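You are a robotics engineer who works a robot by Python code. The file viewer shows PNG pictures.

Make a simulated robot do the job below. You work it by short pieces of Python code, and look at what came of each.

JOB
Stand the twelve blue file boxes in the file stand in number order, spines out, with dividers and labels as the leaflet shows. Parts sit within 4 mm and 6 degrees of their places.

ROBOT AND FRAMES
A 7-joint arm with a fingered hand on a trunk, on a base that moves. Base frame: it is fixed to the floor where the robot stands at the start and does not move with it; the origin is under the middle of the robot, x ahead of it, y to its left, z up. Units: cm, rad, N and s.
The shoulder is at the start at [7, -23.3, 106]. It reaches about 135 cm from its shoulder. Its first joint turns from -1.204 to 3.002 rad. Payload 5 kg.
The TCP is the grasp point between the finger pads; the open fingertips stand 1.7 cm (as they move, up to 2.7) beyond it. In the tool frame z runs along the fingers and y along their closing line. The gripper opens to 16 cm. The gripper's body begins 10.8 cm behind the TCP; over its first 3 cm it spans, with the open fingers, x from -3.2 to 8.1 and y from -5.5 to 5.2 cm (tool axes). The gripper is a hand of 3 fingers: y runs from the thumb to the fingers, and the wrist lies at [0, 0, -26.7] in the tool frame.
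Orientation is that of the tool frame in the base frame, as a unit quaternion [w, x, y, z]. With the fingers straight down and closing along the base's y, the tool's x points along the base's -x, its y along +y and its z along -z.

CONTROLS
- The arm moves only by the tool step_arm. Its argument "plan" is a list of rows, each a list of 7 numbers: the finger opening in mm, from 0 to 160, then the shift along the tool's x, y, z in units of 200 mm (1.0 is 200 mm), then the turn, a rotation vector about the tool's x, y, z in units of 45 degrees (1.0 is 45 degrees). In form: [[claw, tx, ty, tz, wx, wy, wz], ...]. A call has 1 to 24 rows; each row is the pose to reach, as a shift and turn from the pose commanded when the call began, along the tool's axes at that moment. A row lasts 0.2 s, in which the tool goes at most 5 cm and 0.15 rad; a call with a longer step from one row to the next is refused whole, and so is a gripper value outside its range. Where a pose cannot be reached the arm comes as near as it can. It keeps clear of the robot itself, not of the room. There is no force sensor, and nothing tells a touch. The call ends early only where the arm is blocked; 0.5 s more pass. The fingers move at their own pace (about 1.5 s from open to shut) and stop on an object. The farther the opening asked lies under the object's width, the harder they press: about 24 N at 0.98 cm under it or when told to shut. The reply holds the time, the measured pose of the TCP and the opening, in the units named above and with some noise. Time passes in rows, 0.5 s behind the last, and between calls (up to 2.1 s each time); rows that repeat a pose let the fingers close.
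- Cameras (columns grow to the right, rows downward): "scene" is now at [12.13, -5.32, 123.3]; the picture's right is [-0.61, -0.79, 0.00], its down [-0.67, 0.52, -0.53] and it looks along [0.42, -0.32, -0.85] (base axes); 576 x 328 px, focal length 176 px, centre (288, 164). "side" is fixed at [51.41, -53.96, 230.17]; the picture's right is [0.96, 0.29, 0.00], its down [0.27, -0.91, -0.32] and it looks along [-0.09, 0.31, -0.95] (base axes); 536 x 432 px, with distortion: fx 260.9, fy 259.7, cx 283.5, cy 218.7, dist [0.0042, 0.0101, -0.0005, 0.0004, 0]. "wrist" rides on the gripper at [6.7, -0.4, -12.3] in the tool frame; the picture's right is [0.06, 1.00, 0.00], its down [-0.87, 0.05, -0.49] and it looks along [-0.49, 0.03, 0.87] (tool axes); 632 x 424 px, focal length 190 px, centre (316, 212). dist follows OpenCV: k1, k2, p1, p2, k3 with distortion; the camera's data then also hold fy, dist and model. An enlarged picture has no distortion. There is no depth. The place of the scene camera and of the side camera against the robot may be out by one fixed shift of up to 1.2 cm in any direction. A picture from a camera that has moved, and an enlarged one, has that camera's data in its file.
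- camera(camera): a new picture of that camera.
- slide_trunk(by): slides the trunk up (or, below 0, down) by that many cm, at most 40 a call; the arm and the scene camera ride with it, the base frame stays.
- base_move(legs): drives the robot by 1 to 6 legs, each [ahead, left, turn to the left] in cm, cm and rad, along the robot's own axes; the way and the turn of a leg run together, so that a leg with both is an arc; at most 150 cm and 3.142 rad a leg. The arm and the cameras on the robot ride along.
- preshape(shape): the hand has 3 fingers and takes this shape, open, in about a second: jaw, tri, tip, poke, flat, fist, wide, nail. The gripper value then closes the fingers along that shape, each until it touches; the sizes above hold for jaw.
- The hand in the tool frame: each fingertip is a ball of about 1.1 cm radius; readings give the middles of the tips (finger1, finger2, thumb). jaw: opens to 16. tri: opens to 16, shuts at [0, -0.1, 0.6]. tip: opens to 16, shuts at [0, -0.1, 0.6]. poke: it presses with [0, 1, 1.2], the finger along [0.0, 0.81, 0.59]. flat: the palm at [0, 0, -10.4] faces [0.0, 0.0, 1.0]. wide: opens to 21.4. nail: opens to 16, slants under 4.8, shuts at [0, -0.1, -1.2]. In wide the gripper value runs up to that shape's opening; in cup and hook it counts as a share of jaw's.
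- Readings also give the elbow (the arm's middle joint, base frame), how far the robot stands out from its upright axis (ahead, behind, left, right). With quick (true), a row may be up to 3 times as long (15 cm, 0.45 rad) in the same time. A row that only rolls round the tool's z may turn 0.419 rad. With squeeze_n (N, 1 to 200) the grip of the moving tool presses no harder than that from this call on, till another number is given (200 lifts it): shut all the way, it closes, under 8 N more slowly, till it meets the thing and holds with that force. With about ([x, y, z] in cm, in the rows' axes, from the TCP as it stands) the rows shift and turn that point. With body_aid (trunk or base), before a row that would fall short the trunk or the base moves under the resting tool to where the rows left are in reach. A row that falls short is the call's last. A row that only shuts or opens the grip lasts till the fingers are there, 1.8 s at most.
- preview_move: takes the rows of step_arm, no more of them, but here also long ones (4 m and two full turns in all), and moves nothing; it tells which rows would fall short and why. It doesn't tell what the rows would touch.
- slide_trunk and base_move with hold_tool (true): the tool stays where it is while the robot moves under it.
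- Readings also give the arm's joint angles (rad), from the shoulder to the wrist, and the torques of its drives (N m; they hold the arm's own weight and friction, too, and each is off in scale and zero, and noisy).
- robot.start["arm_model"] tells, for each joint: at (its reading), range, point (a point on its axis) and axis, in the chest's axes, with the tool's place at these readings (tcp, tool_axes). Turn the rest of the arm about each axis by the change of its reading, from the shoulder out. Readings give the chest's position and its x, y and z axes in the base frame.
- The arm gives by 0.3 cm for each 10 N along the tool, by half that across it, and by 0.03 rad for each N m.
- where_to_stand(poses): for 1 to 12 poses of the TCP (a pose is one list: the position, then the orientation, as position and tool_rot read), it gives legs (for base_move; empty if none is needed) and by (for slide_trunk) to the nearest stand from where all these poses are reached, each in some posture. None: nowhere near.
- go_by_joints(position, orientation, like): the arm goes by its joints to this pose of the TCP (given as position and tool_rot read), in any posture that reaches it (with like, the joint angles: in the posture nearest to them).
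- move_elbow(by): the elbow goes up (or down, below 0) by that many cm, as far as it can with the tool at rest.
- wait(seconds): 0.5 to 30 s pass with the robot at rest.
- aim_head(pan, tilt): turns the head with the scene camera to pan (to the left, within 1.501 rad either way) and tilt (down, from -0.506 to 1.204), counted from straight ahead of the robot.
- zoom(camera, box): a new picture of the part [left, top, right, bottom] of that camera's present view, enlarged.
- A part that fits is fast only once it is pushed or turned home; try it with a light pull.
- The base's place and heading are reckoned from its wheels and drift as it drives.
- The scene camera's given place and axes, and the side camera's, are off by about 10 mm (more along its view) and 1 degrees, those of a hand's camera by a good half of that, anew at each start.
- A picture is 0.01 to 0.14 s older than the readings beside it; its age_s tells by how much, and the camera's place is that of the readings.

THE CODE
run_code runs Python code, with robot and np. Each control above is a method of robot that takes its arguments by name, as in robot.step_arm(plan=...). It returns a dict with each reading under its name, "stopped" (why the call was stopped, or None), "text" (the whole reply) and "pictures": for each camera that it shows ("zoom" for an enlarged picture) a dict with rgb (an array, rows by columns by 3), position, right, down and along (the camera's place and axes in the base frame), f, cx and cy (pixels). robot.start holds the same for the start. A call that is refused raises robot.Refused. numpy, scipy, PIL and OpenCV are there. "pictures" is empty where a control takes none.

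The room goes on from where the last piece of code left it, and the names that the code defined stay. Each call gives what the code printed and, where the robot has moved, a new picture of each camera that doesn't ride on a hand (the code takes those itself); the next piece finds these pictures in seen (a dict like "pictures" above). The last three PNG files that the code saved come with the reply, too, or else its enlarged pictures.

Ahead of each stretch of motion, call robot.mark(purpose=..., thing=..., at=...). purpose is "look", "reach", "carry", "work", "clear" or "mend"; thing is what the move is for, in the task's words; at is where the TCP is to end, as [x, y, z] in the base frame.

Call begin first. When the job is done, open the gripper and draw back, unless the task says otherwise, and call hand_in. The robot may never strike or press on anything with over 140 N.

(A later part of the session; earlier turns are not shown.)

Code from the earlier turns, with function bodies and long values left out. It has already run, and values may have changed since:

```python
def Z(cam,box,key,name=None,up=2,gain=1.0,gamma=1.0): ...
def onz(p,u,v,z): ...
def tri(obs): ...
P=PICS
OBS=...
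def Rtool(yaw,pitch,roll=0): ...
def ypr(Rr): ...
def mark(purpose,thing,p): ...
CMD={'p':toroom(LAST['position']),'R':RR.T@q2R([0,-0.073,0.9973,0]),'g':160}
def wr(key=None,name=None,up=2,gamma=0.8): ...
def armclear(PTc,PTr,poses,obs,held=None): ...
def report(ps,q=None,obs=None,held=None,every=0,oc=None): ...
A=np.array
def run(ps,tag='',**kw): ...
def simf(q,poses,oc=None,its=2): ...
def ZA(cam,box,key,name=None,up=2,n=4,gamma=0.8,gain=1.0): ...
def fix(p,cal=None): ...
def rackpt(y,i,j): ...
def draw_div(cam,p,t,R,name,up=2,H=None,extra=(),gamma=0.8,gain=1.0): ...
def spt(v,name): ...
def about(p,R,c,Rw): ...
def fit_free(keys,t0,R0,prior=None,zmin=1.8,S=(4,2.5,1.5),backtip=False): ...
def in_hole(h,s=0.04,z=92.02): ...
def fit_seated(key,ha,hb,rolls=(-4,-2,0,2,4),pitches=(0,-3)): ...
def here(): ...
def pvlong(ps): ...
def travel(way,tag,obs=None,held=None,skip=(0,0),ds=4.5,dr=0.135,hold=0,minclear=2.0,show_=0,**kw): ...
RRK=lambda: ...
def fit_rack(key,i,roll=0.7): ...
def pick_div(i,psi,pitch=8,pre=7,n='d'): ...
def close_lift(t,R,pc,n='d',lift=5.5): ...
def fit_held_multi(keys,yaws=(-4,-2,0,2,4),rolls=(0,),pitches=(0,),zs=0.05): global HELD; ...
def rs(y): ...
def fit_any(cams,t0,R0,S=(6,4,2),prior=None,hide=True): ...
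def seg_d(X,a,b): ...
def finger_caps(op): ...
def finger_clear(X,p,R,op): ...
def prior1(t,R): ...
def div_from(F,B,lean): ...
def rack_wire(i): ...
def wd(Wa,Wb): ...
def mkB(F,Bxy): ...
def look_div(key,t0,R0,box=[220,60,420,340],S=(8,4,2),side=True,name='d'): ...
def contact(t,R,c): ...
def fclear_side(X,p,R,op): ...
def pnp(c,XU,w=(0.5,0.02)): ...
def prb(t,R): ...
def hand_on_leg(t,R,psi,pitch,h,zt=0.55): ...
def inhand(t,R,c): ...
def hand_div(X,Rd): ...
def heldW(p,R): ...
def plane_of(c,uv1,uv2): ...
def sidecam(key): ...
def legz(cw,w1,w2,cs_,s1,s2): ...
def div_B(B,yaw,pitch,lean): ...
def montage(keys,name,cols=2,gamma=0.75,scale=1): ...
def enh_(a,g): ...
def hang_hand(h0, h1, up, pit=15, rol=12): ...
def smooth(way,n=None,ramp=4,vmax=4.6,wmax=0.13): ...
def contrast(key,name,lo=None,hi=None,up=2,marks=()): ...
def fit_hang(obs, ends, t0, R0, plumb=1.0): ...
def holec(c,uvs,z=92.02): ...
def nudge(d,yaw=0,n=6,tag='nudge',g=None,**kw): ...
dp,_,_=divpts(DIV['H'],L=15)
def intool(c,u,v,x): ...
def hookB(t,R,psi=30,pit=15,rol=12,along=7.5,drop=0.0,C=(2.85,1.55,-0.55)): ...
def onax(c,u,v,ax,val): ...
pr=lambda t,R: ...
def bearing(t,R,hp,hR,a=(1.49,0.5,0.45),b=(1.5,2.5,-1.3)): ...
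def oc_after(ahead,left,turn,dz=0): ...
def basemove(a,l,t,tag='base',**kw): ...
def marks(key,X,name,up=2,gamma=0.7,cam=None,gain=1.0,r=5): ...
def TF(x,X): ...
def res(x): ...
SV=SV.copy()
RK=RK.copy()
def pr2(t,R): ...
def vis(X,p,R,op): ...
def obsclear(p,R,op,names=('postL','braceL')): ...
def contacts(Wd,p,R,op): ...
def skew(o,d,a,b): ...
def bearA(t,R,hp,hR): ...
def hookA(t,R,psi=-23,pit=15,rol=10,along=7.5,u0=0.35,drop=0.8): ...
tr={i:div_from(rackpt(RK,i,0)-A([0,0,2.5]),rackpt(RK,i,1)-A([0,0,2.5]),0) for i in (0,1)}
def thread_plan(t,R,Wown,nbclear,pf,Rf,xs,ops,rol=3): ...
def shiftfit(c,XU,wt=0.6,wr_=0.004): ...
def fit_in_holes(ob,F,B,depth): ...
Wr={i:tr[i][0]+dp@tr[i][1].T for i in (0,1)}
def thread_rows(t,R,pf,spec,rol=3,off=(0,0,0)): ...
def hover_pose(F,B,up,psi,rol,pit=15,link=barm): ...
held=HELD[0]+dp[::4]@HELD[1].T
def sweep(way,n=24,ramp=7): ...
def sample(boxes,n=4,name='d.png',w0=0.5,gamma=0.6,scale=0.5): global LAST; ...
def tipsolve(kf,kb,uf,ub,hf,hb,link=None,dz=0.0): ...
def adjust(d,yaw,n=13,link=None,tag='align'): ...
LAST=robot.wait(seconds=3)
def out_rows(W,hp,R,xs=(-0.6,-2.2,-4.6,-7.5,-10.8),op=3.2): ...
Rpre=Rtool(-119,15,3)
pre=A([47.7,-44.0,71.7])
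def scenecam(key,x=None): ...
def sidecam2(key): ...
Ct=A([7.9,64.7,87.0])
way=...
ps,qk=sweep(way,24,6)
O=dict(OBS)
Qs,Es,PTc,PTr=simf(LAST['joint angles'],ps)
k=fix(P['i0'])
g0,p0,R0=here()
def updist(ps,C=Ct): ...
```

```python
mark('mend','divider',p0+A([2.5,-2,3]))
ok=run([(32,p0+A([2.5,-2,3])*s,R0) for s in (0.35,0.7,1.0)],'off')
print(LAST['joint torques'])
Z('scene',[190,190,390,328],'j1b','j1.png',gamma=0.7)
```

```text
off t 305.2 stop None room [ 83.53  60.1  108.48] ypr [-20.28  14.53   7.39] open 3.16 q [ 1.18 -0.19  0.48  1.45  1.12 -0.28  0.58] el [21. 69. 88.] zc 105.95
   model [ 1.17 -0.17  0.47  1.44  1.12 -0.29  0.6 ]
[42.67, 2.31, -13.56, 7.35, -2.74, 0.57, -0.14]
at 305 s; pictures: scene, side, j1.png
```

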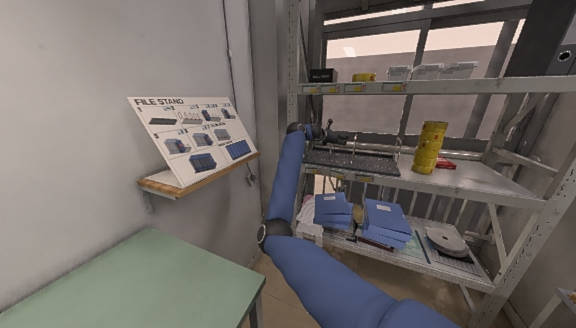

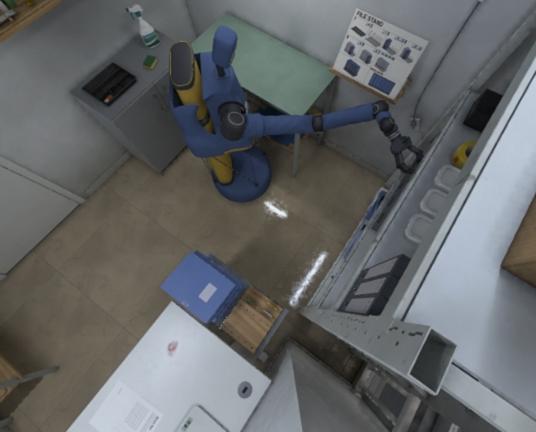

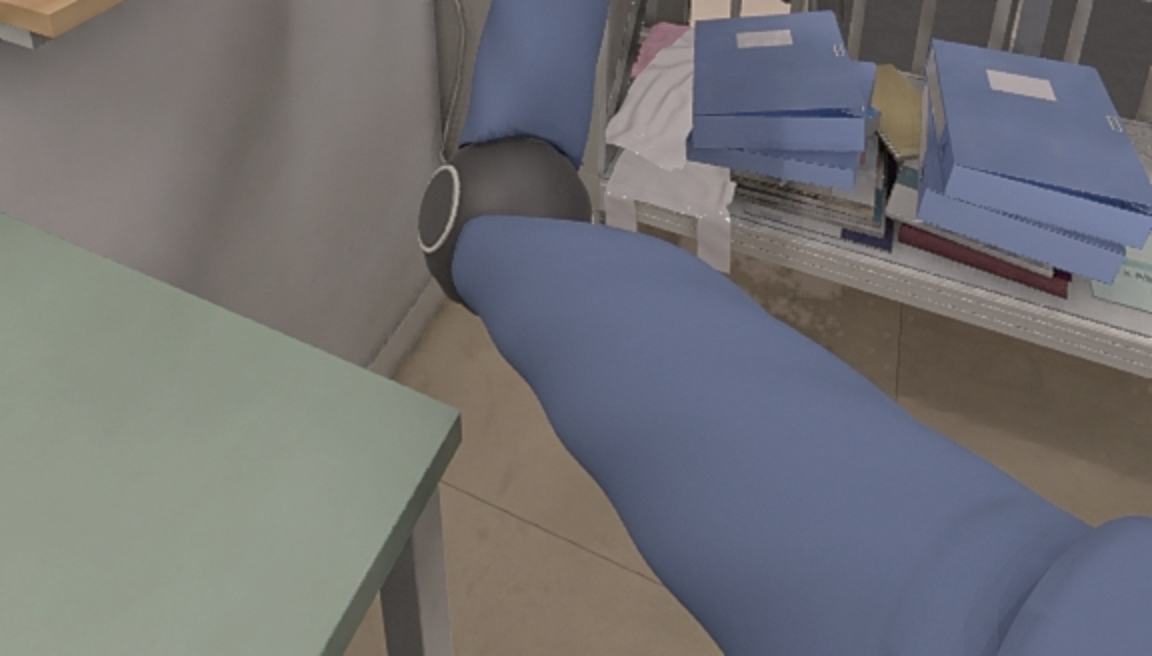

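```python
g0,p0,R0=here()
way=[(32,p0,R0),(32,p0+A([-0.5,-10,0]),Rtool(-26,15,6)),(30,A([78,31,105]),Rtool(-42,15,5)),(26,A([67,2,94]),Rtool(-69,15,3)),(26,A([55,-25,79]),Rtool(-103,15,3)),(26,pre,Rpre)]
ps,qk=sweep(way,24,6)
report(ps,obs=O); print(updist(ps)[:12])
Qs,Es,PTc,PTr=simf(LAST['joint angles'],ps)
cl={n:round(armclear(PTc,PTr,ps,{n:O[n]})[2][0],1) for n in ('d2','d3','d5','tape','postL','mid','stack')}; print(cl)
assert min(updist(ps))>7.4 and min(cl.values())>1.2
mark('reach','divider',pre)
ok=run(ps,'to rack',quick=qk)
wr('i0'); wr('i0'); k=fix(P['i0']); draw_div(k,P['i0'],*tr[0],'i0.png')
ZA('wrist',[165,95,400,275],'i1',None,n=3)
print(marks('i1',[rackpt(RK,i,j) for i,j in [(0,0),(1,0),(2,0),(1,1),(2,1),(3,1),(4,1)]],'i1.png'))
Z('side',[195,270,265,345],'g1s','g1s.png')
```

```text
sweep: max step 6.7 0.115
rows 24 q_end [0.76 0.69 1.49 1.13 1.22 0.33 1.15] minmarg [1.8  0.22 1.08 0.69 0.22 1.67 1.85] err 0.011 body 8.2 arm 1.7 green hand 1.6 stack [23, 0]
[8.59, 8.85, 9.4, 10.33, 11.56, 12.65, 13.87, 15.42, 17.09, 18.89, 20.81, 22.82]
{'d2': np.float64(4.7), 'd3': np.float64(4.7), 'd5': np.float64(10.0), 'tape': np.float64(14.1), 'postL': np.float64(17.3), 'mid': np.float64(7.3), 'stack': np.float64(1.6)}
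to rack t 311.1 stop None room [ 47.26 -43.83  71.9 ] ypr [-119.23   14.69    3.06] open 2.87 q [0.81 0.67 1.52 1.19 1.15 0.38 1.09] el [36. 20. 77.] zc 105.88
   model [0.76 0.69 1.49 1.13 1.22 0.33 1.15]
[(716.7, 686.4), (556.2, 756.8), (371.4, 838.0), (429.0, 465.9), (290.3, 508.0), (135.9, 554.9), (-37.2, 607.5)]
at 311 s; pictures: scene, side, i0.png, i1.png, g1s.png
```

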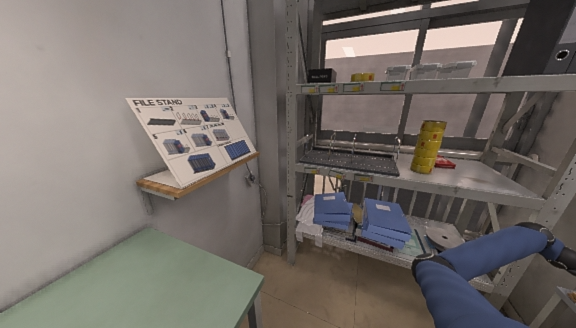

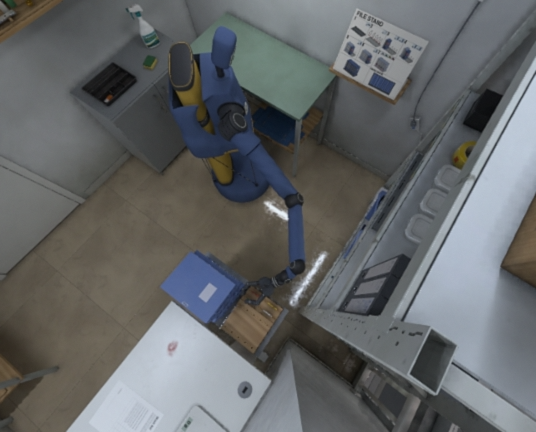

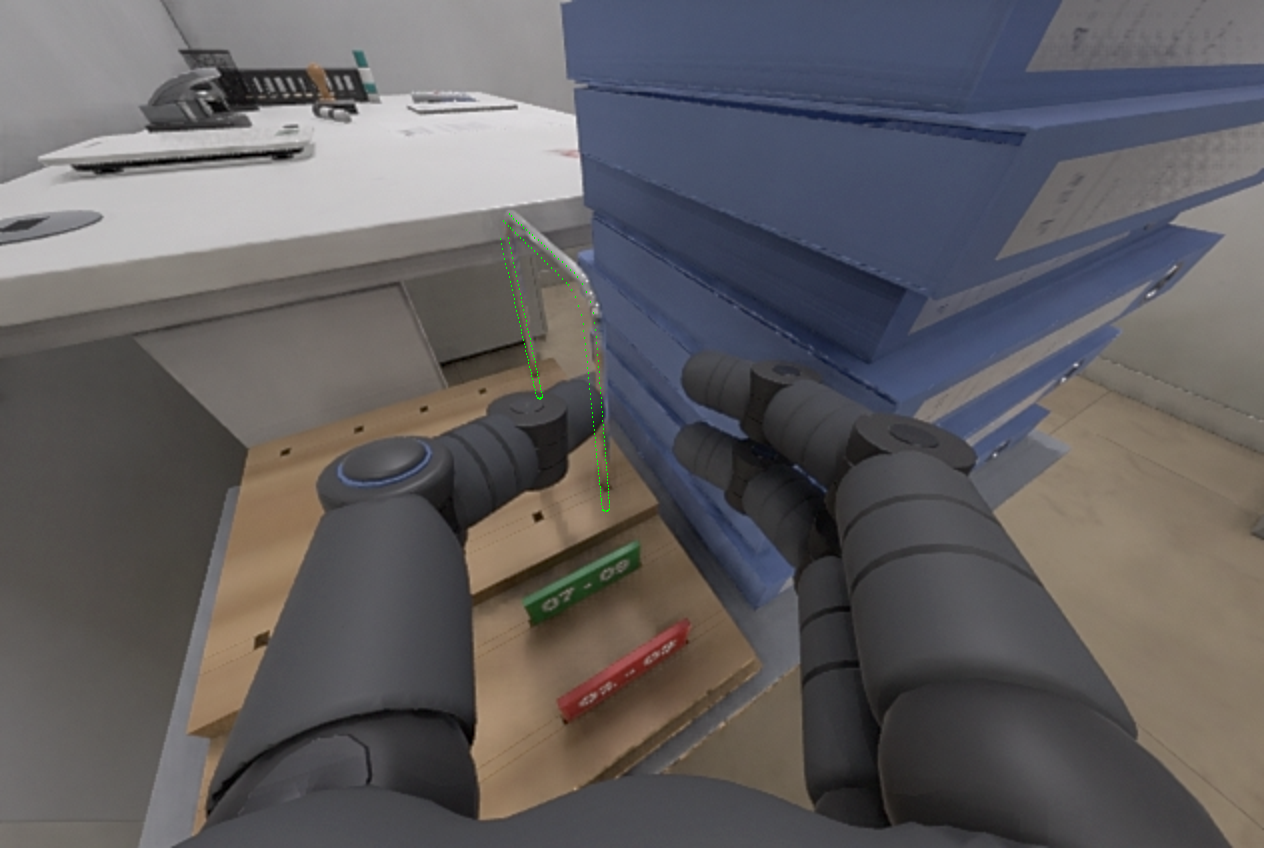

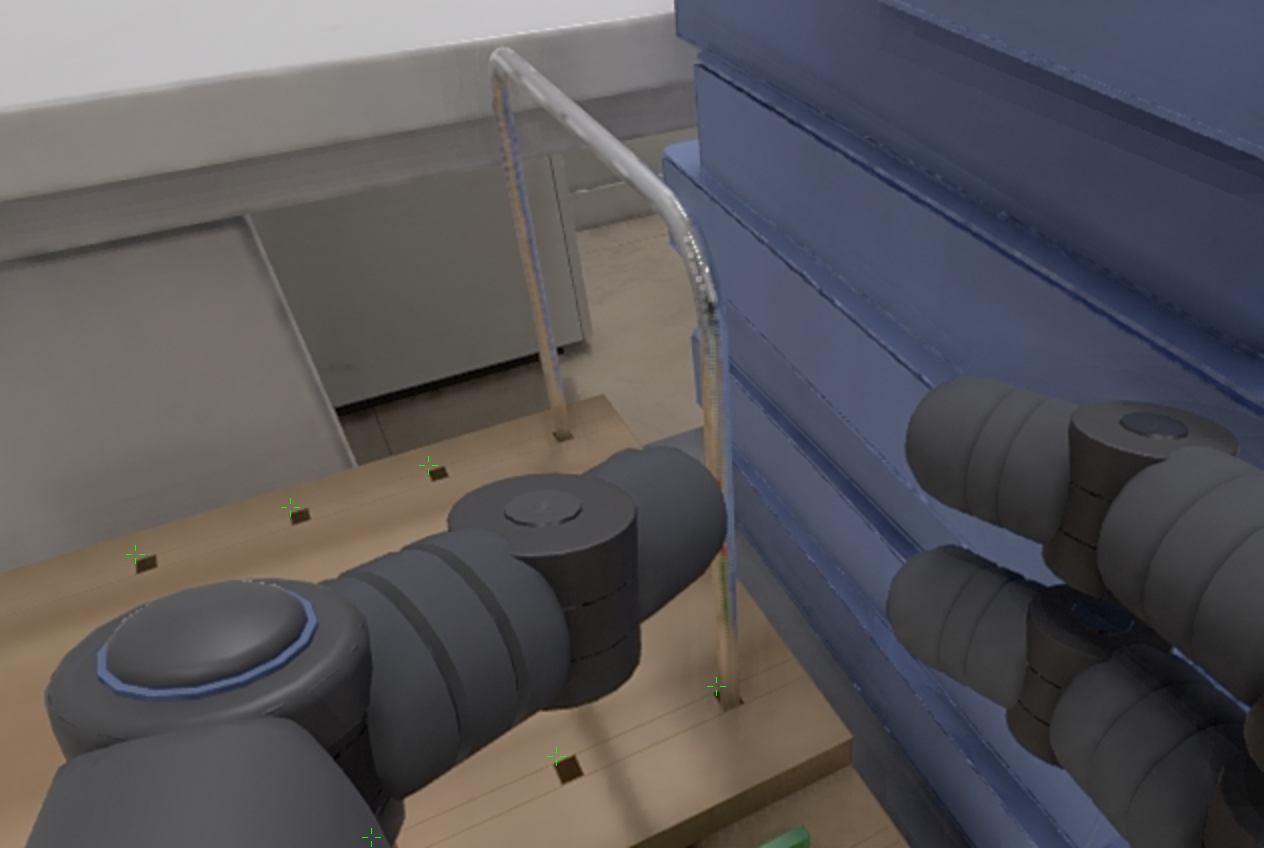

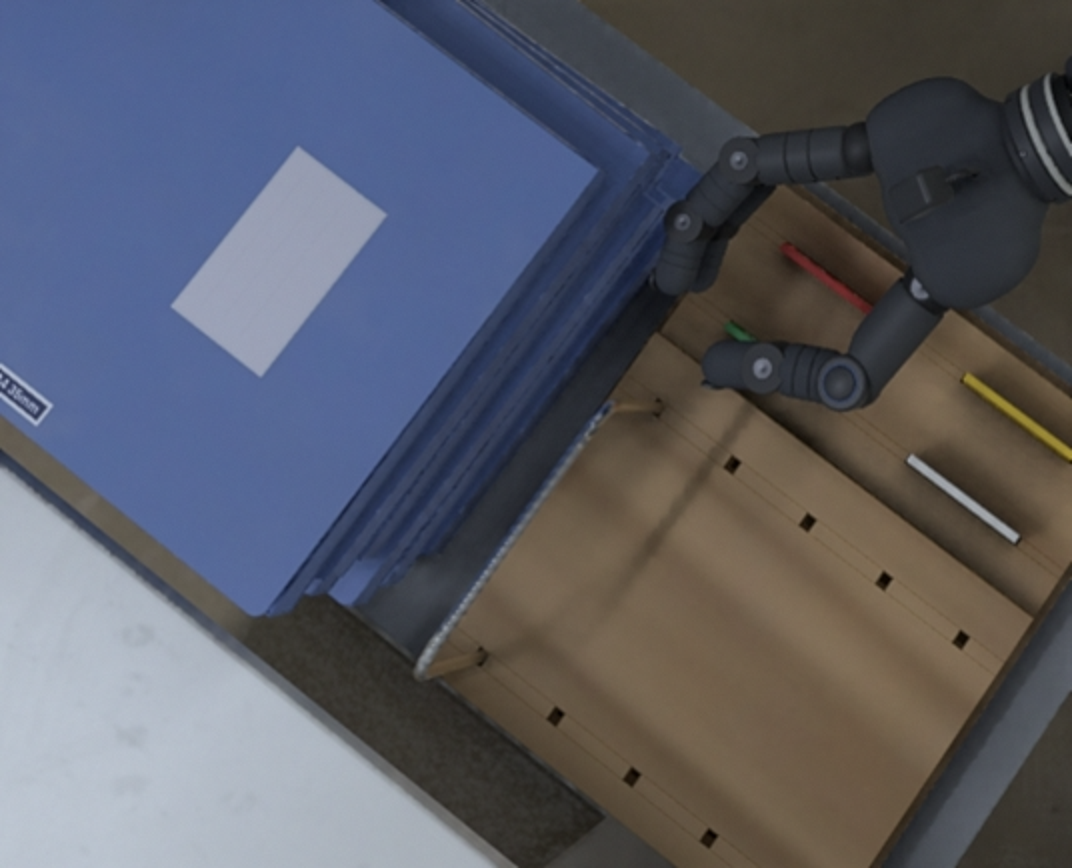

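```python
kg=fix(P['i1'])
XU=[(rackpt(RK,0,0),(728,698)),(rackpt(RK,1,0),(568,769)),(rackpt(RK,1,1),(438,473)),(rackpt(RK,2,1),(300,515)),(rackpt(RK,3,1),(146,563)),(rackpt(RK,0,1),(563,436))]
T=shiftfit(kg,XU)
tr[0]=fit_in_holes([(kg,0,714,380),(kg,0,724,580),(kg,0,727,670),(kg,2,560,103),(kg,2,640,177),(kg,3,508,140),(kg,3,540,310),(kg,3,558,410)],T(rackpt(RK,0,0)),T(rackpt(RK,0,1)),2.45)
def camfix(key,XU,w=(0.4,0.004)):
    c,o=pnp(fix(P[key]),[(X,(u/2,v/2)) for X,(u,v) in XU],w=w); print(key,o.x.round(3),np.abs(o.fun[:-6]).max().round(1)); return c
TR=lambda i,j:T(rackpt(RK,i,j))
ci=camfix('i0',[(TR(1,0),(538,517)),(TR(4,0),(262,639)),(TR(1,1),(483,391)),(TR(2,1),(424,409)),(TR(3,1),(359,429)),(TR(4,1),(286,452))])
cg=camfix('g0',[(TR(2,0),(528,529)),(TR(0,0),(663,476)),(TR(2,1),(483,395)),(TR(3,1),(424,412)),(TR(4,1),(359,430))])
cg2=camfix('g2',[(TR(0,0),(768,682)),(TR(1,0),(677,727)),(TR(2,0),(567,786)),(TR(4,1),(341,556))])
for n,ob in {'1 fb':[(cg,1090,128),(ci,966,114)],'1 bb':[(cg,649,82),(ci,567,79),(cg2,799,89)],'2 ft':[(cg,1172,150),(ci,1027,131)],'2 fb':[(cg,1052,299),(ci,935,297)],'2 bt':[(cg,655,90),(ci,575,87),(cg2,817,104)],'2 bb':[(cg,653,153),(ci,581,153),(cg2,793,196)],'3 fb':[(cg,975,358),(ci,871,361)],'3 bb':[(cg,651,205),(ci,585,206),(cg2,765,267)],'4 ft':[(cg,1000,400),(ci,897,405)],'4 bt':[(cg,660,214),(ci,594,214),(cg2,780,287)],'4 far t':[(cg,1264,240),(ci,1224,235)]}.items():
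    X,e=tri([(c,u/2,v/2) for c,u,v in ob]); print(n,X.round(2),e)
print(onz(ci,755/2,608/2,57.0))
```

```text
shift [-0.2   0.38 -0.19] [-0.06 -0.04 -0.17] res 0.5
[ 46.27 -50.2   57.18] [-89.34  -0.34   1.32] 1.0
i0 [ 0.01 -0.01  0.04  0.   -0.   -0.  ] 0.2
g0 [-0.12  0.04 -0.05  0.    0.    0.  ] 0.4
g2 [ 0.03  0.15  0.13 -0.   -0.   -0.  ] 1.2
1 fb [ 38.91 -41.9   80.35] [0.04, 0.04]
1 bb [ 40.68 -64.72  80.47] [0.09, 0.06, 0.03]
2 ft [ 41.47 -39.38  80.37] [0.06, 0.06]
2 fb [ 40.78 -39.56  76.85] [0.04, 0.04]
2 bt [ 40.81 -63.4   80.13] [0.02, 0.04, 0.03]
2 bb [ 40.7  -63.54  76.91] [0.07, 0.03, 0.08]
3 fb [ 41.15 -40.1   74.63] [0.03, 0.03]
3 bb [ 40.17 -64.74  73.37] [0.06, 0.05, 0.02]
4 ft [ 41.05 -38.83  73.76] [0.03, 0.03]
4 bt [ 40.25 -63.09  73.12] [0.04, 0.15, 0.15]
4 far t [101.9  -30.12  90.05] [0.29, 0.29]
[ 41.42 -39.29  57.  ]
at 311 s; pictures: none, as the robot has not moved
```

```python
Wr[0]=tr[0][0]+dp@tr[0][1].T
pf,Rf=hookA(*tr[0],psi=-21.5,rol=4,u0=0.42); print(pf,kg['hp'],CMD['p'])
def stackclear(p,R,op): return min(min((p+R@a)[0],(p+R@b)[0])-r for a,b,r in finger_caps(op))-41.2
spec=[(-4.2,1.1,-28,28),(-2.4,1.0,-28,28),(-0.8,0.8,-29,28),(0.6,0.7,-29,28),(2.0,0.75,-28,28),(3.4,0.85,-25.5,24),(4.7,0.7,-24,14),(5.6,0.35,-23.5,0),(5.6,0.35,-23.5,0),(6.6,0.1,-22.5,0),(None,0.0,-21.5,0)]
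ps=thread_rows(*tr[0],pf,spec,rol=4)
for (g,p,R) in ps: print(p.round(1),g,[(round(float(finger_clear(Wr[0],p,R,op))-0.3,2),round(float(stackclear(p,R,op)),2)) for op in ((2.8,) if g==28 else (1.2,0,-1.4))])
ps=thread_rows(*tr[0],pf,spec,rol=4,off=(0.45,-0.05,-0.22))
mark('reach','divider',pf)
run(ps,'thread')
LAST=robot.wait(seconds=0.5); print(LAST['fingertips'])
wr('g2b'); wr('g2b'); k=fix(P['g2b']); draw_div(k,P['g2b'],*tr[0],'g2.png')
ZA('wrist',[240,130,400,300],'g2z','g2z.png',gamma=0.7,n=2); ZA('wrist',[270,300,390,410],'g2f','g2f.png',gamma=0.7,n=2)
```

```text
[ 45.22 -57.75  71.64] [ 47.23 -43.76  71.88] [ 47.7 -44.   71.7]
[ 46.2 -46.   71.6] 28 [(1.85, 0.41)]
[ 46.1 -47.8  71.6] 28 [(0.81, 0.33)]
[ 45.9 -49.4  71.6] 28 [(0.75, 0.21)]
[ 45.8 -50.8  71.6] 28 [(0.89, 0.12)]
[ 45.9 -52.2  71.6] 28 [(0.98, 0.14)]
[ 46.  -53.6  71.6] 24 [(0.51, 0.73), (0.06, 1.18), (-0.45, 1.49)]
[ 45.9 -54.9  71.6] 14 [(0.7, 0.52), (0.32, 0.87), (-0.12, 1.19)]
[ 45.5 -55.8  71.6] 0 [(1.01, 0.16), (0.72, 0.48), (0.17, 0.79)]
[ 45.5 -55.8  71.6] 0 [(1.01, 0.16), (0.72, 0.48), (0.17, 0.79)]
[ 45.3 -56.8  71.6] 0 [(0.93, -0.15), (0.77, 0.12), (0.36, 0.45)]
[ 45.2 -57.7  71.6] 0 [(0.71, -0.36), (0.54, -0.08), (0.32, 0.25)]
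thread t 313.9 stop None room [ 45.24 -57.67  71.83] ypr [-111.17   14.98    3.9 ] open 0.0 q [0.65 0.8  1.64 1.1  0.97 0.2  1.04] el [34. 11. 77.] zc 105.75
   model [0.65 0.8  1.65 1.08 0.97 0.21 1.06]
[[1.47, 0.26, 0.51], [-1.52, 0.25, 0.45], [0.02, -0.43, 0.21]]
at 314 s; pictures: scene, side, g2.png, g2z.png, g2f.png
```

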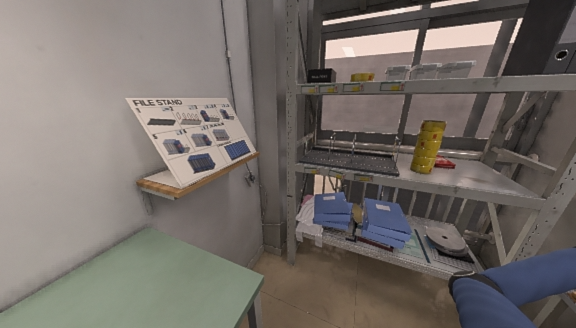

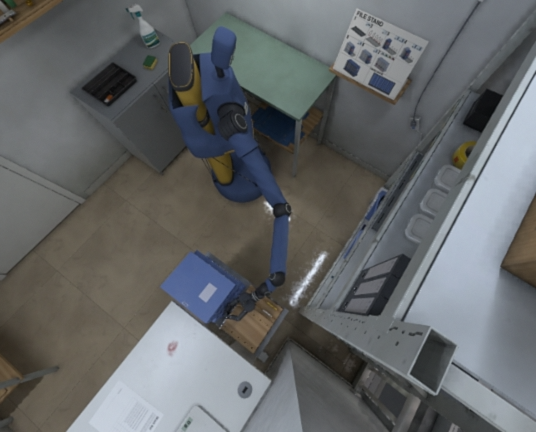

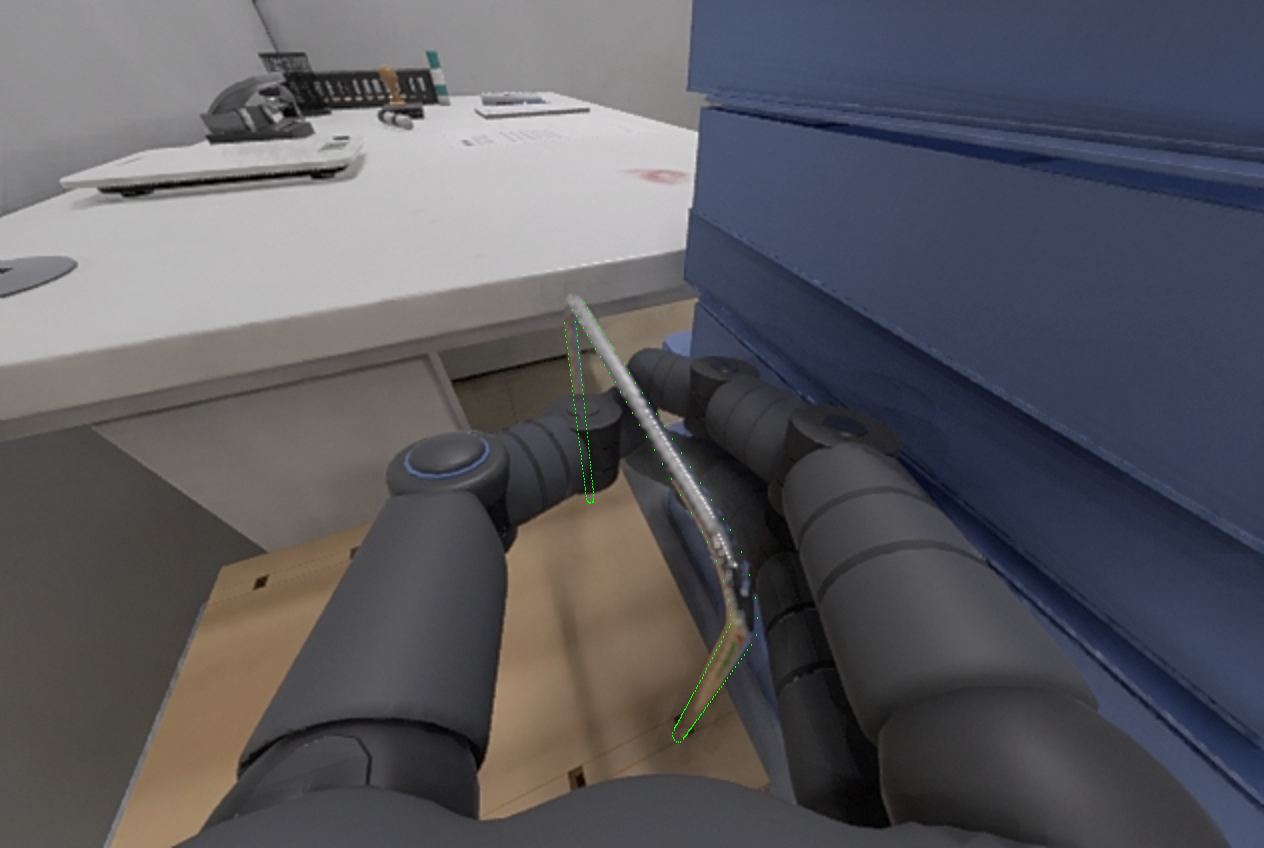

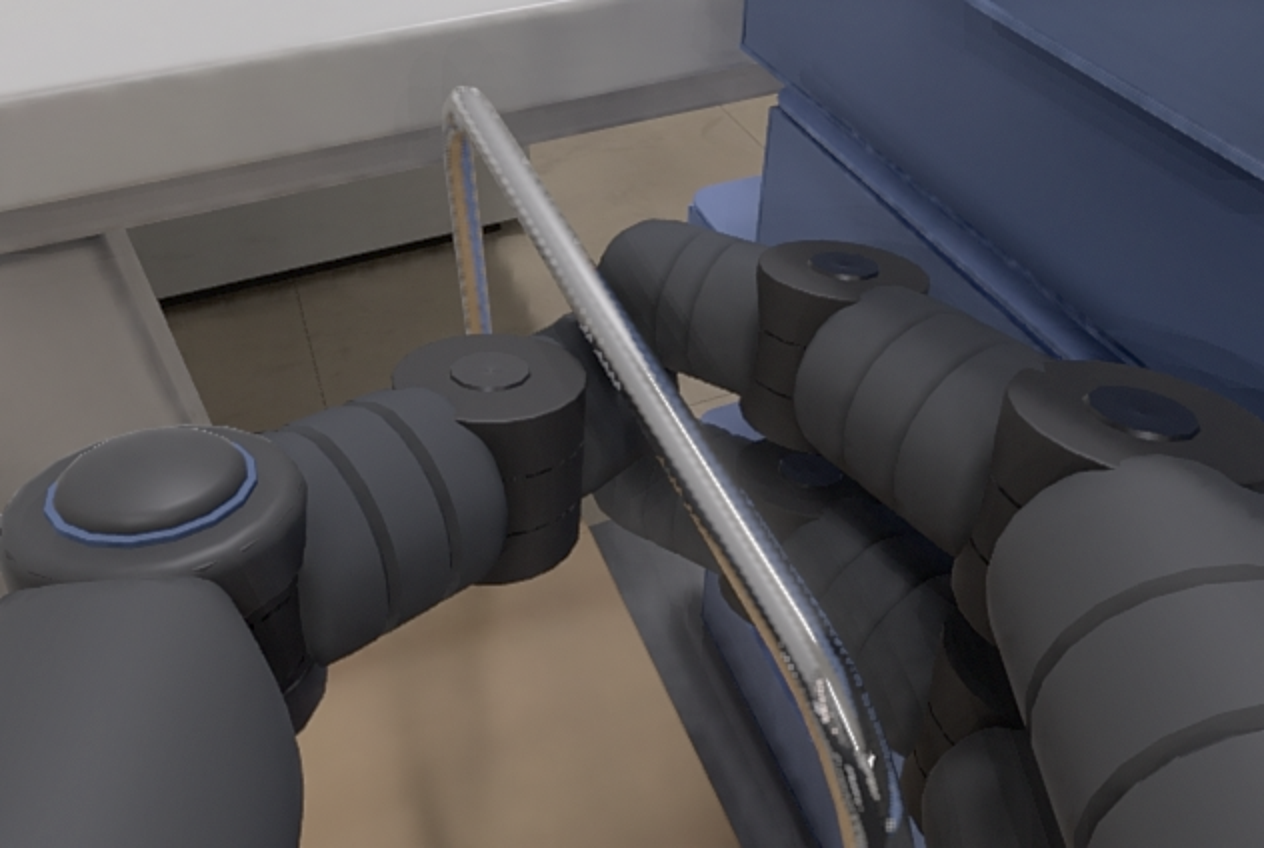

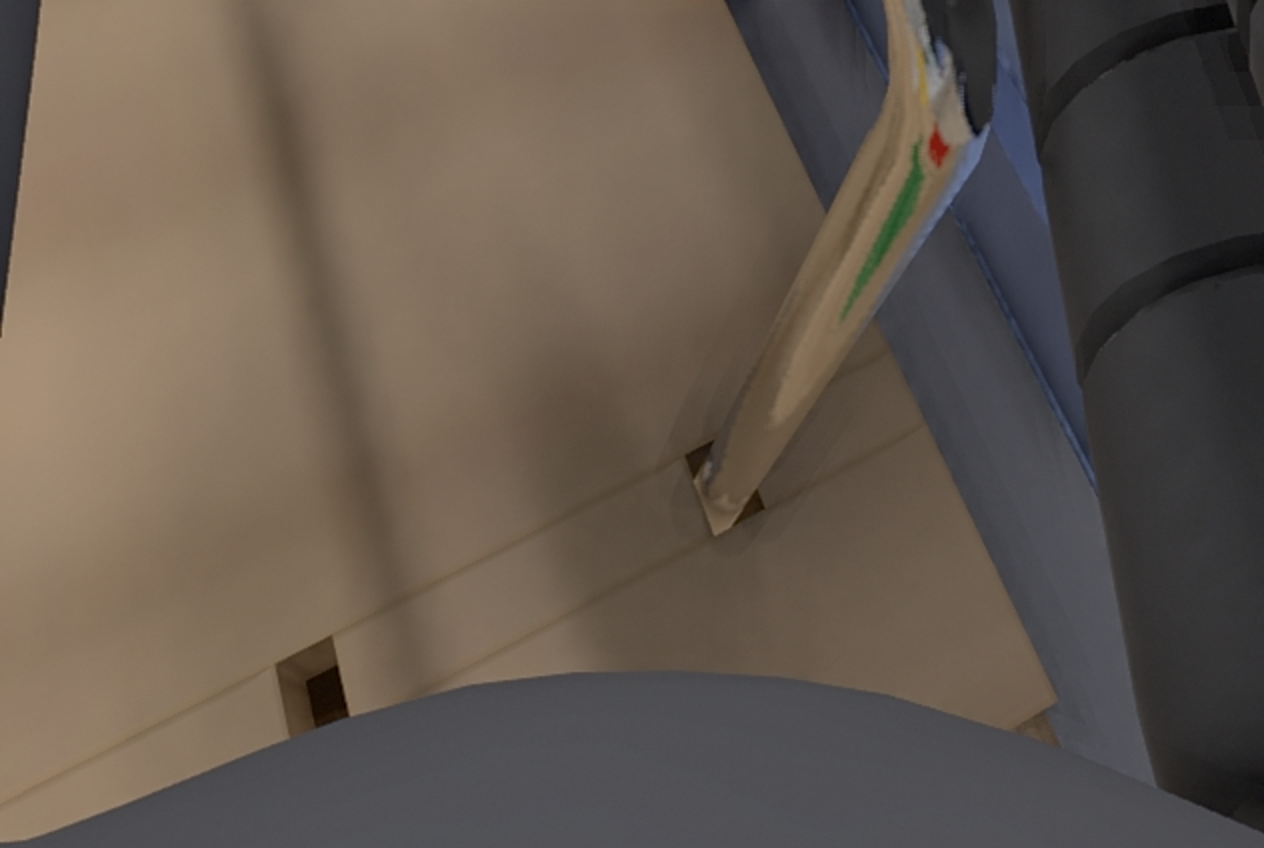

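```python
print(bearA(*tr[0],k['hp'],k['hR']))
g0,p0,R0=here()
zs=[0.4,0.9,1.5,2.2,2.9,3.6,4.4,5.3,6.2,6.9,7.3]; xs=[0,0.05,0.2,0.35,0.45,0.5,0.65,0.85,1.1,1.3,1.4]
mark('carry','divider',p0+A([1.4,0,7.3]))
run([(0,p0+A([x,0,z]),R0) for x,z in zip(xs,zs)],'lift')
wr('g3'); wr('g3','g3.png')
p4,R4h=hover_pose(spt(SV,'H40')+A([0.3,0.0,0]),spt(SV,'H41')+A([0.3,-0.1,0]),2.2,-20,8); print(p4,ypr(R4h))
g0,p0,R0=here()
way=[(0,p0,R0),(0,A([51.5,-46,83.5]),Rtool(-108,15,5)),(0,A([59,-26,93]),Rtool(-88,15,8)),(0,A([68,2,105]),Rtool(-55,15,8)),(0,p4+A([-19,-7,2.0]),Rtool(-26,15,8)),(0,p4+A([-9,-0.3,1.5]),Rtool(-20,15,8)),(0,p4,R4h)]
ps,qk=sweep(way,24,9)
O=dict(OBS); del O['rack']; O['stack']=([8,-66,57],[41.3,-37,86])
qe=report(ps,every=4,held=held,obs=O)
Qs,Es,PTc,PTr=simf(LAST['joint angles'],ps); print({n:round(float(armclear(PTc,PTr,ps,{n:O[n]},held)[2][0]),1) for n in ('d3','d5','tape','mid','stack','postR')},min(updist(ps)))
```

```text
(np.float64(7.500591095307488), np.float64(0.3630294916550954), np.float64(0.6278689532479736))
lift t 317.1 stop None room [ 46.67 -57.74  79.02] ypr [-111.17   14.98    3.9 ] open 0.0 q [0.7  0.85 1.55 1.12 1.03 0.17 0.99] el [35. 10. 80.] zc 105.97
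   model [0.72 0.85 1.55 1.11 1.02 0.19 0.99]
[ 99.14  38.65 109.55] [-19.2  15.    8. ]
sweep: max step 8.2 0.145
rows 24 q_end [ 1.26  0.11  0.68  1.26  0.88 -0.45  0.62] minmarg [1.71 0.38 1.02 0.57 0.26 1.5  2.01] err 0.018 body 10.2 arm 8.8 green hand 1.5 stack [0, 0]
    [ 47. -58.  79.] [-111.   15.    4.] [0.71 0.85 1.55 1.11 1.03 0.18 1.  ] [36.  9. 80.]
    [ 50. -49.  82.] [-109.   15.    5.] [0.78 0.74 1.41 1.26 1.09 0.16 0.94] [37. 16. 78.]
    [ 59. -25.  93.] [-87.  15.   8.] [ 0.89  0.43  1.08  1.7   1.14 -0.06  0.66] [35. 34. 76.]
    [ 68.   3. 105.] [-54.  15.   8.] [ 1.04  0.17  0.77  1.95  1.19 -0.33  0.29] [32. 51. 80.]
    [ 80.  31. 112.] [-27.  15.   8.] [ 1.16 -0.02  0.62  1.78  1.16 -0.48  0.26] [27. 62. 87.]
    [ 97.  39. 110.] [-19.  15.   8.] [ 1.24  0.08  0.66  1.34  0.92 -0.47  0.58] [32. 58. 91.]
{'d3': 4.8, 'd5': 4.6, 'tape': 10.4, 'mid': 1.6, 'stack': 1.5, 'postR': 13.3} 15.7
at 317 s; pictures: scene, side, g3.png
```

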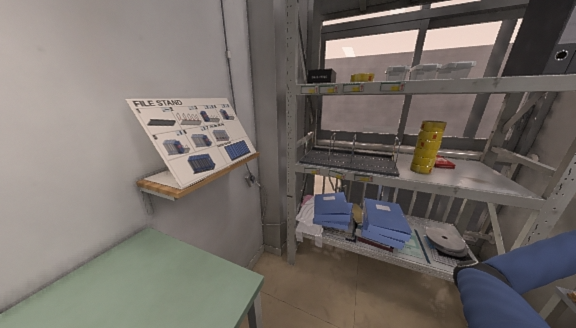

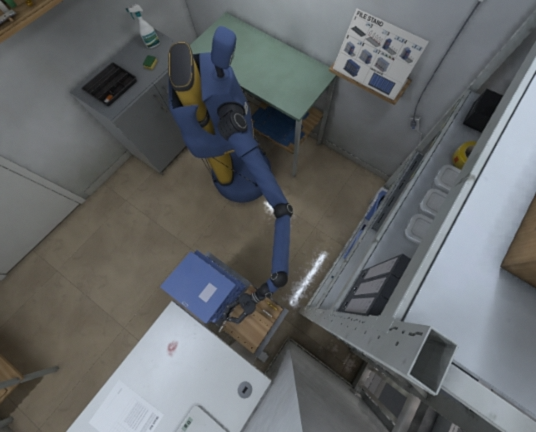

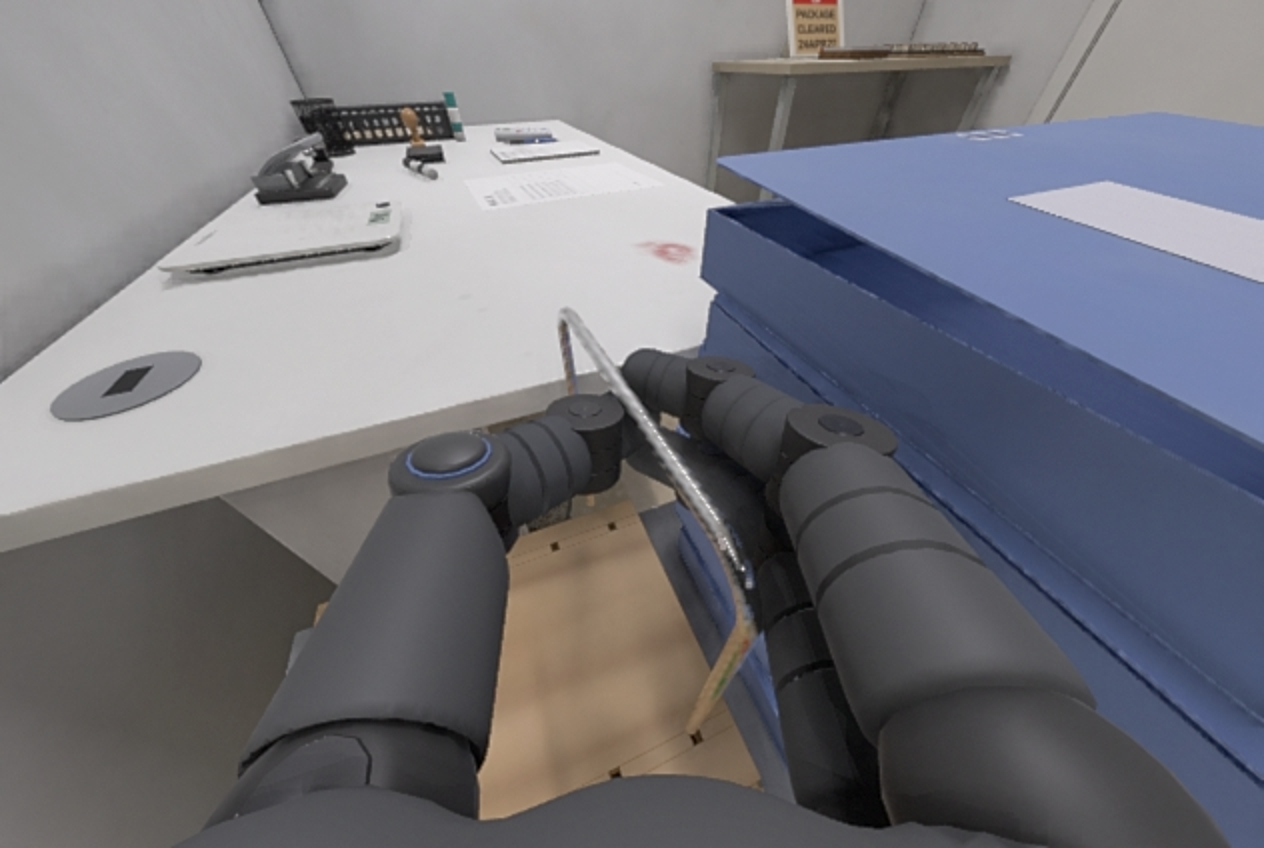

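```python
way=[(0,p0,R0),(0,A([51.5,-46,83.5]),Rtool(-108,15,5)),(0,A([59,-26,94]),Rtool(-88,15,8)),(0,A([66.5,2,107.5]),Rtool(-55,15,8)),(0,p4+A([-20,-7,3.0]),Rtool(-26,15,8)),(0,p4+A([-9,-0.3,1.8]),Rtool(-20,15,8)),(0,p4,R4h)]
ps,qk=sweep(way,24,9)
Qs,Es,PTc,PTr=simf(LAST['joint angles'],ps); cl={n:round(float(armclear(PTc,PTr,ps,{n:O[n]},held)[2][0]),1) for n in ('d3','d5','tape','mid','postR')}; print(cl,min(updist(ps)),Es.max())
assert min(cl.values())>2.4
mark('carry','divider',p4-A([0,0,3.4]))
run(ps,'carry',quick=qk)
LAST=robot.wait(seconds=10)
BF=[325,350,385,390]; BB=[280,240,325,270]
sample([BF,BB]); wr('h0','h0.png')
```

```text
sweep: max step 8.3 0.147
{'d3': 4.8, 'd5': 5.5, 'tape': 11.6, 'mid': 3.0, 'postR': 13.6} 15.48 0.01907861986481626
carry t 323.0 stop None room [ 99.1   38.66 109.72] ypr [-19.45  15.06   7.92] open 0.0 q [ 1.26  0.11  0.68  1.28  0.89 -0.46  0.61] el [33. 58. 92.] zc 105.9
   model [ 1.26  0.11  0.68  1.26  0.88 -0.45  0.62]
335.6
at 336 s; pictures: scene, side, d.png, h0.png
```

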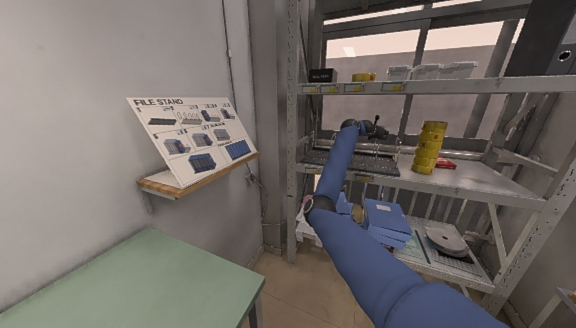

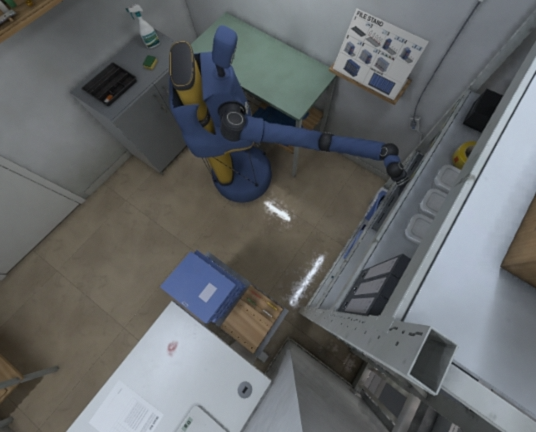

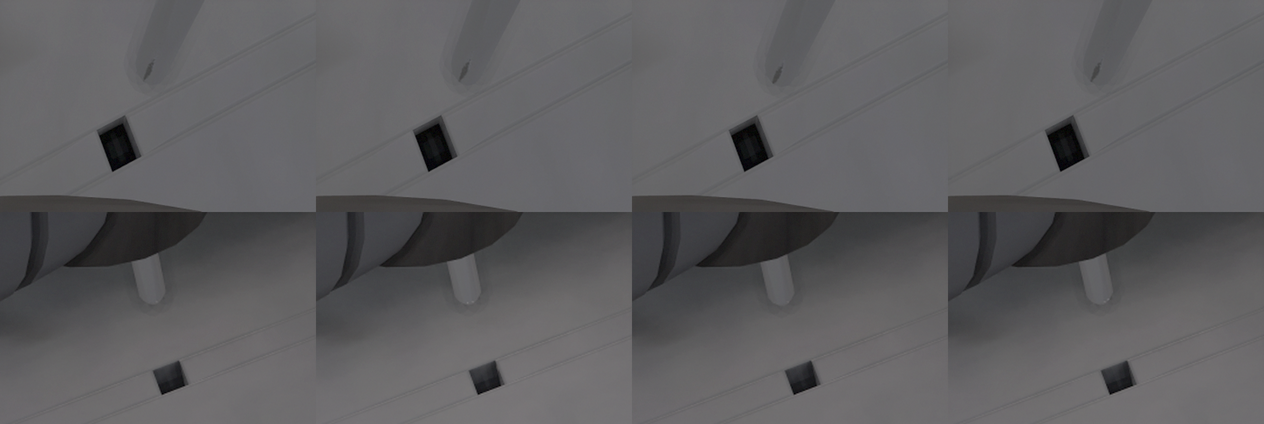

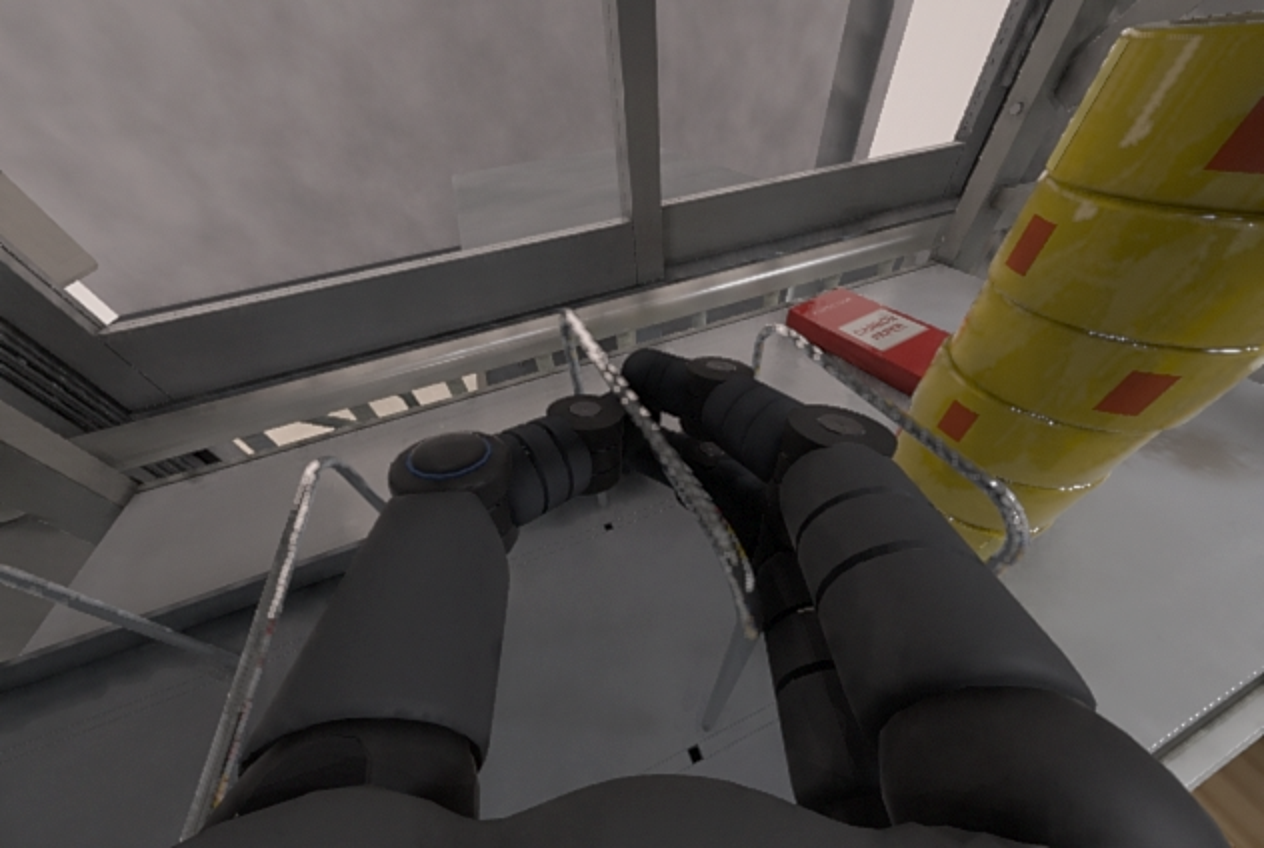

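```python
d,dy,F4,B4=tipsolve(fix(P['s0_3']),fix(P['s1_3']),(306,132),(302,166),(238,288),(342,330))
adjust([d[0],d[1],d[2]+0.65],dy)
LAST=robot.wait(seconds=1.5)
BF=[320,345,380,385]; BB=[278,238,323,268]
sample([BF,BB],n=2,scale=1)
```

```text
plate z 91.9 holes [91.19 39.97] [106.19  40.09] hole-tip front [-0.68  1.   -2.12] back [-0.63  0.05 -2.45] res [-0.2  0.4 -0.5]
shift [-0.65  0.53 -2.28] yaw -3.65
align t 338.7 stop None room [ 98.44  39.11 108.15] ypr [-22.66  15.03   8.02] open 0.0 q [ 1.25  0.09  0.67  1.28  0.91 -0.39  0.64] el [33. 58. 91.] zc 105.9
   model [ 1.25  0.09  0.67  1.26  0.91 -0.38  0.65]
341.3
at 341 s; pictures: scene, side, d.png
```

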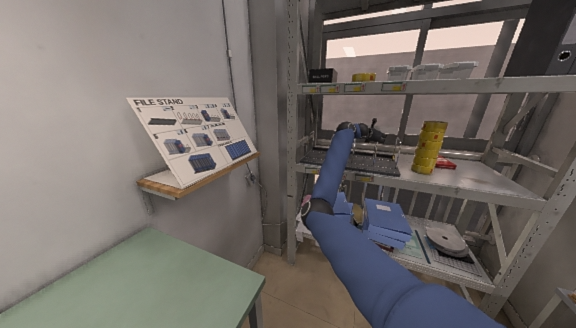

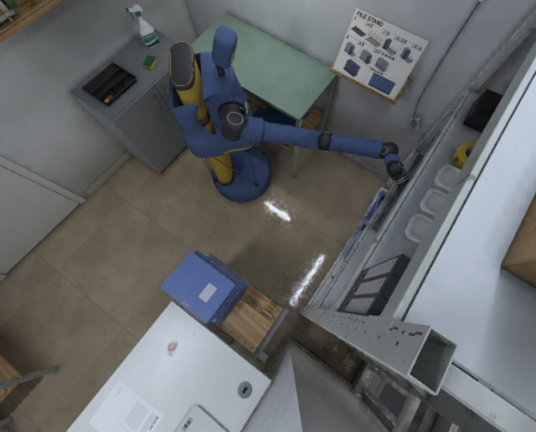

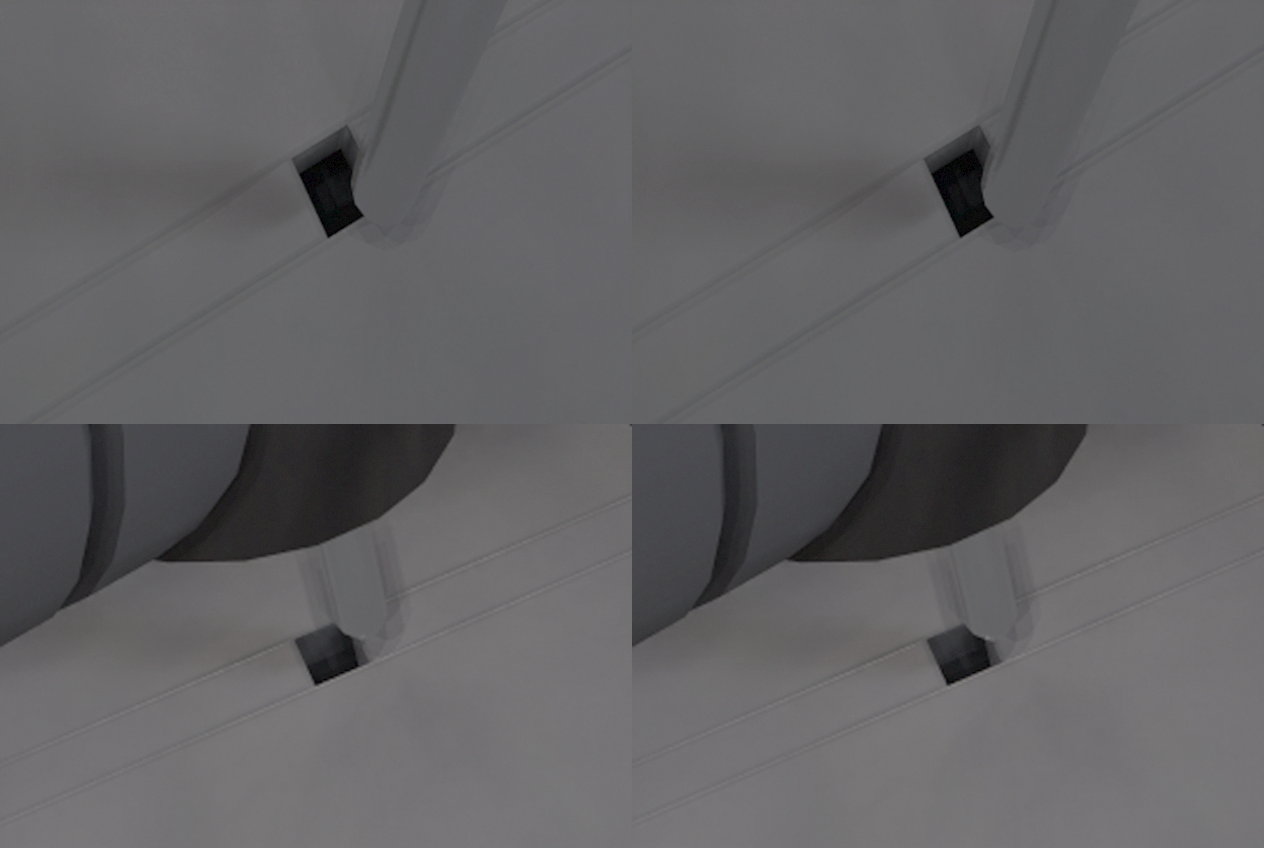

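```python
d,dy,F4,B4=tipsolve(fix(P['s0_1']),fix(P['s1_1']),(386,194),(359,195),(338,182),(331,228))
adjust([d[0],d[1]+0.03,-0.15],dy,n=7)
LAST=robot.wait(seconds=1.0)
sample([BF,BB],n=2,scale=1)
```

```text
plate z 91.89 holes [91.08 39.88] [106.08  40.04] hole-tip front [ 0.33  0.3  -0.64] back [ 0.33  0.34 -0.88] res [-0.   0.1 -0.1]
shift [ 0.33  0.32 -0.76] yaw 0.13
align t 342.7 stop None room [ 98.63  39.42 108.03] ypr [-22.75  15.01   7.93] open 0.0 q [ 1.25  0.09  0.67  1.26  0.91 -0.38  0.65] el [33. 58. 91.] zc 105.9
   model [ 1.25  0.09  0.67  1.24  0.9  -0.37  0.66]
344.8
at 345 s; pictures: scene, side, d.png
```

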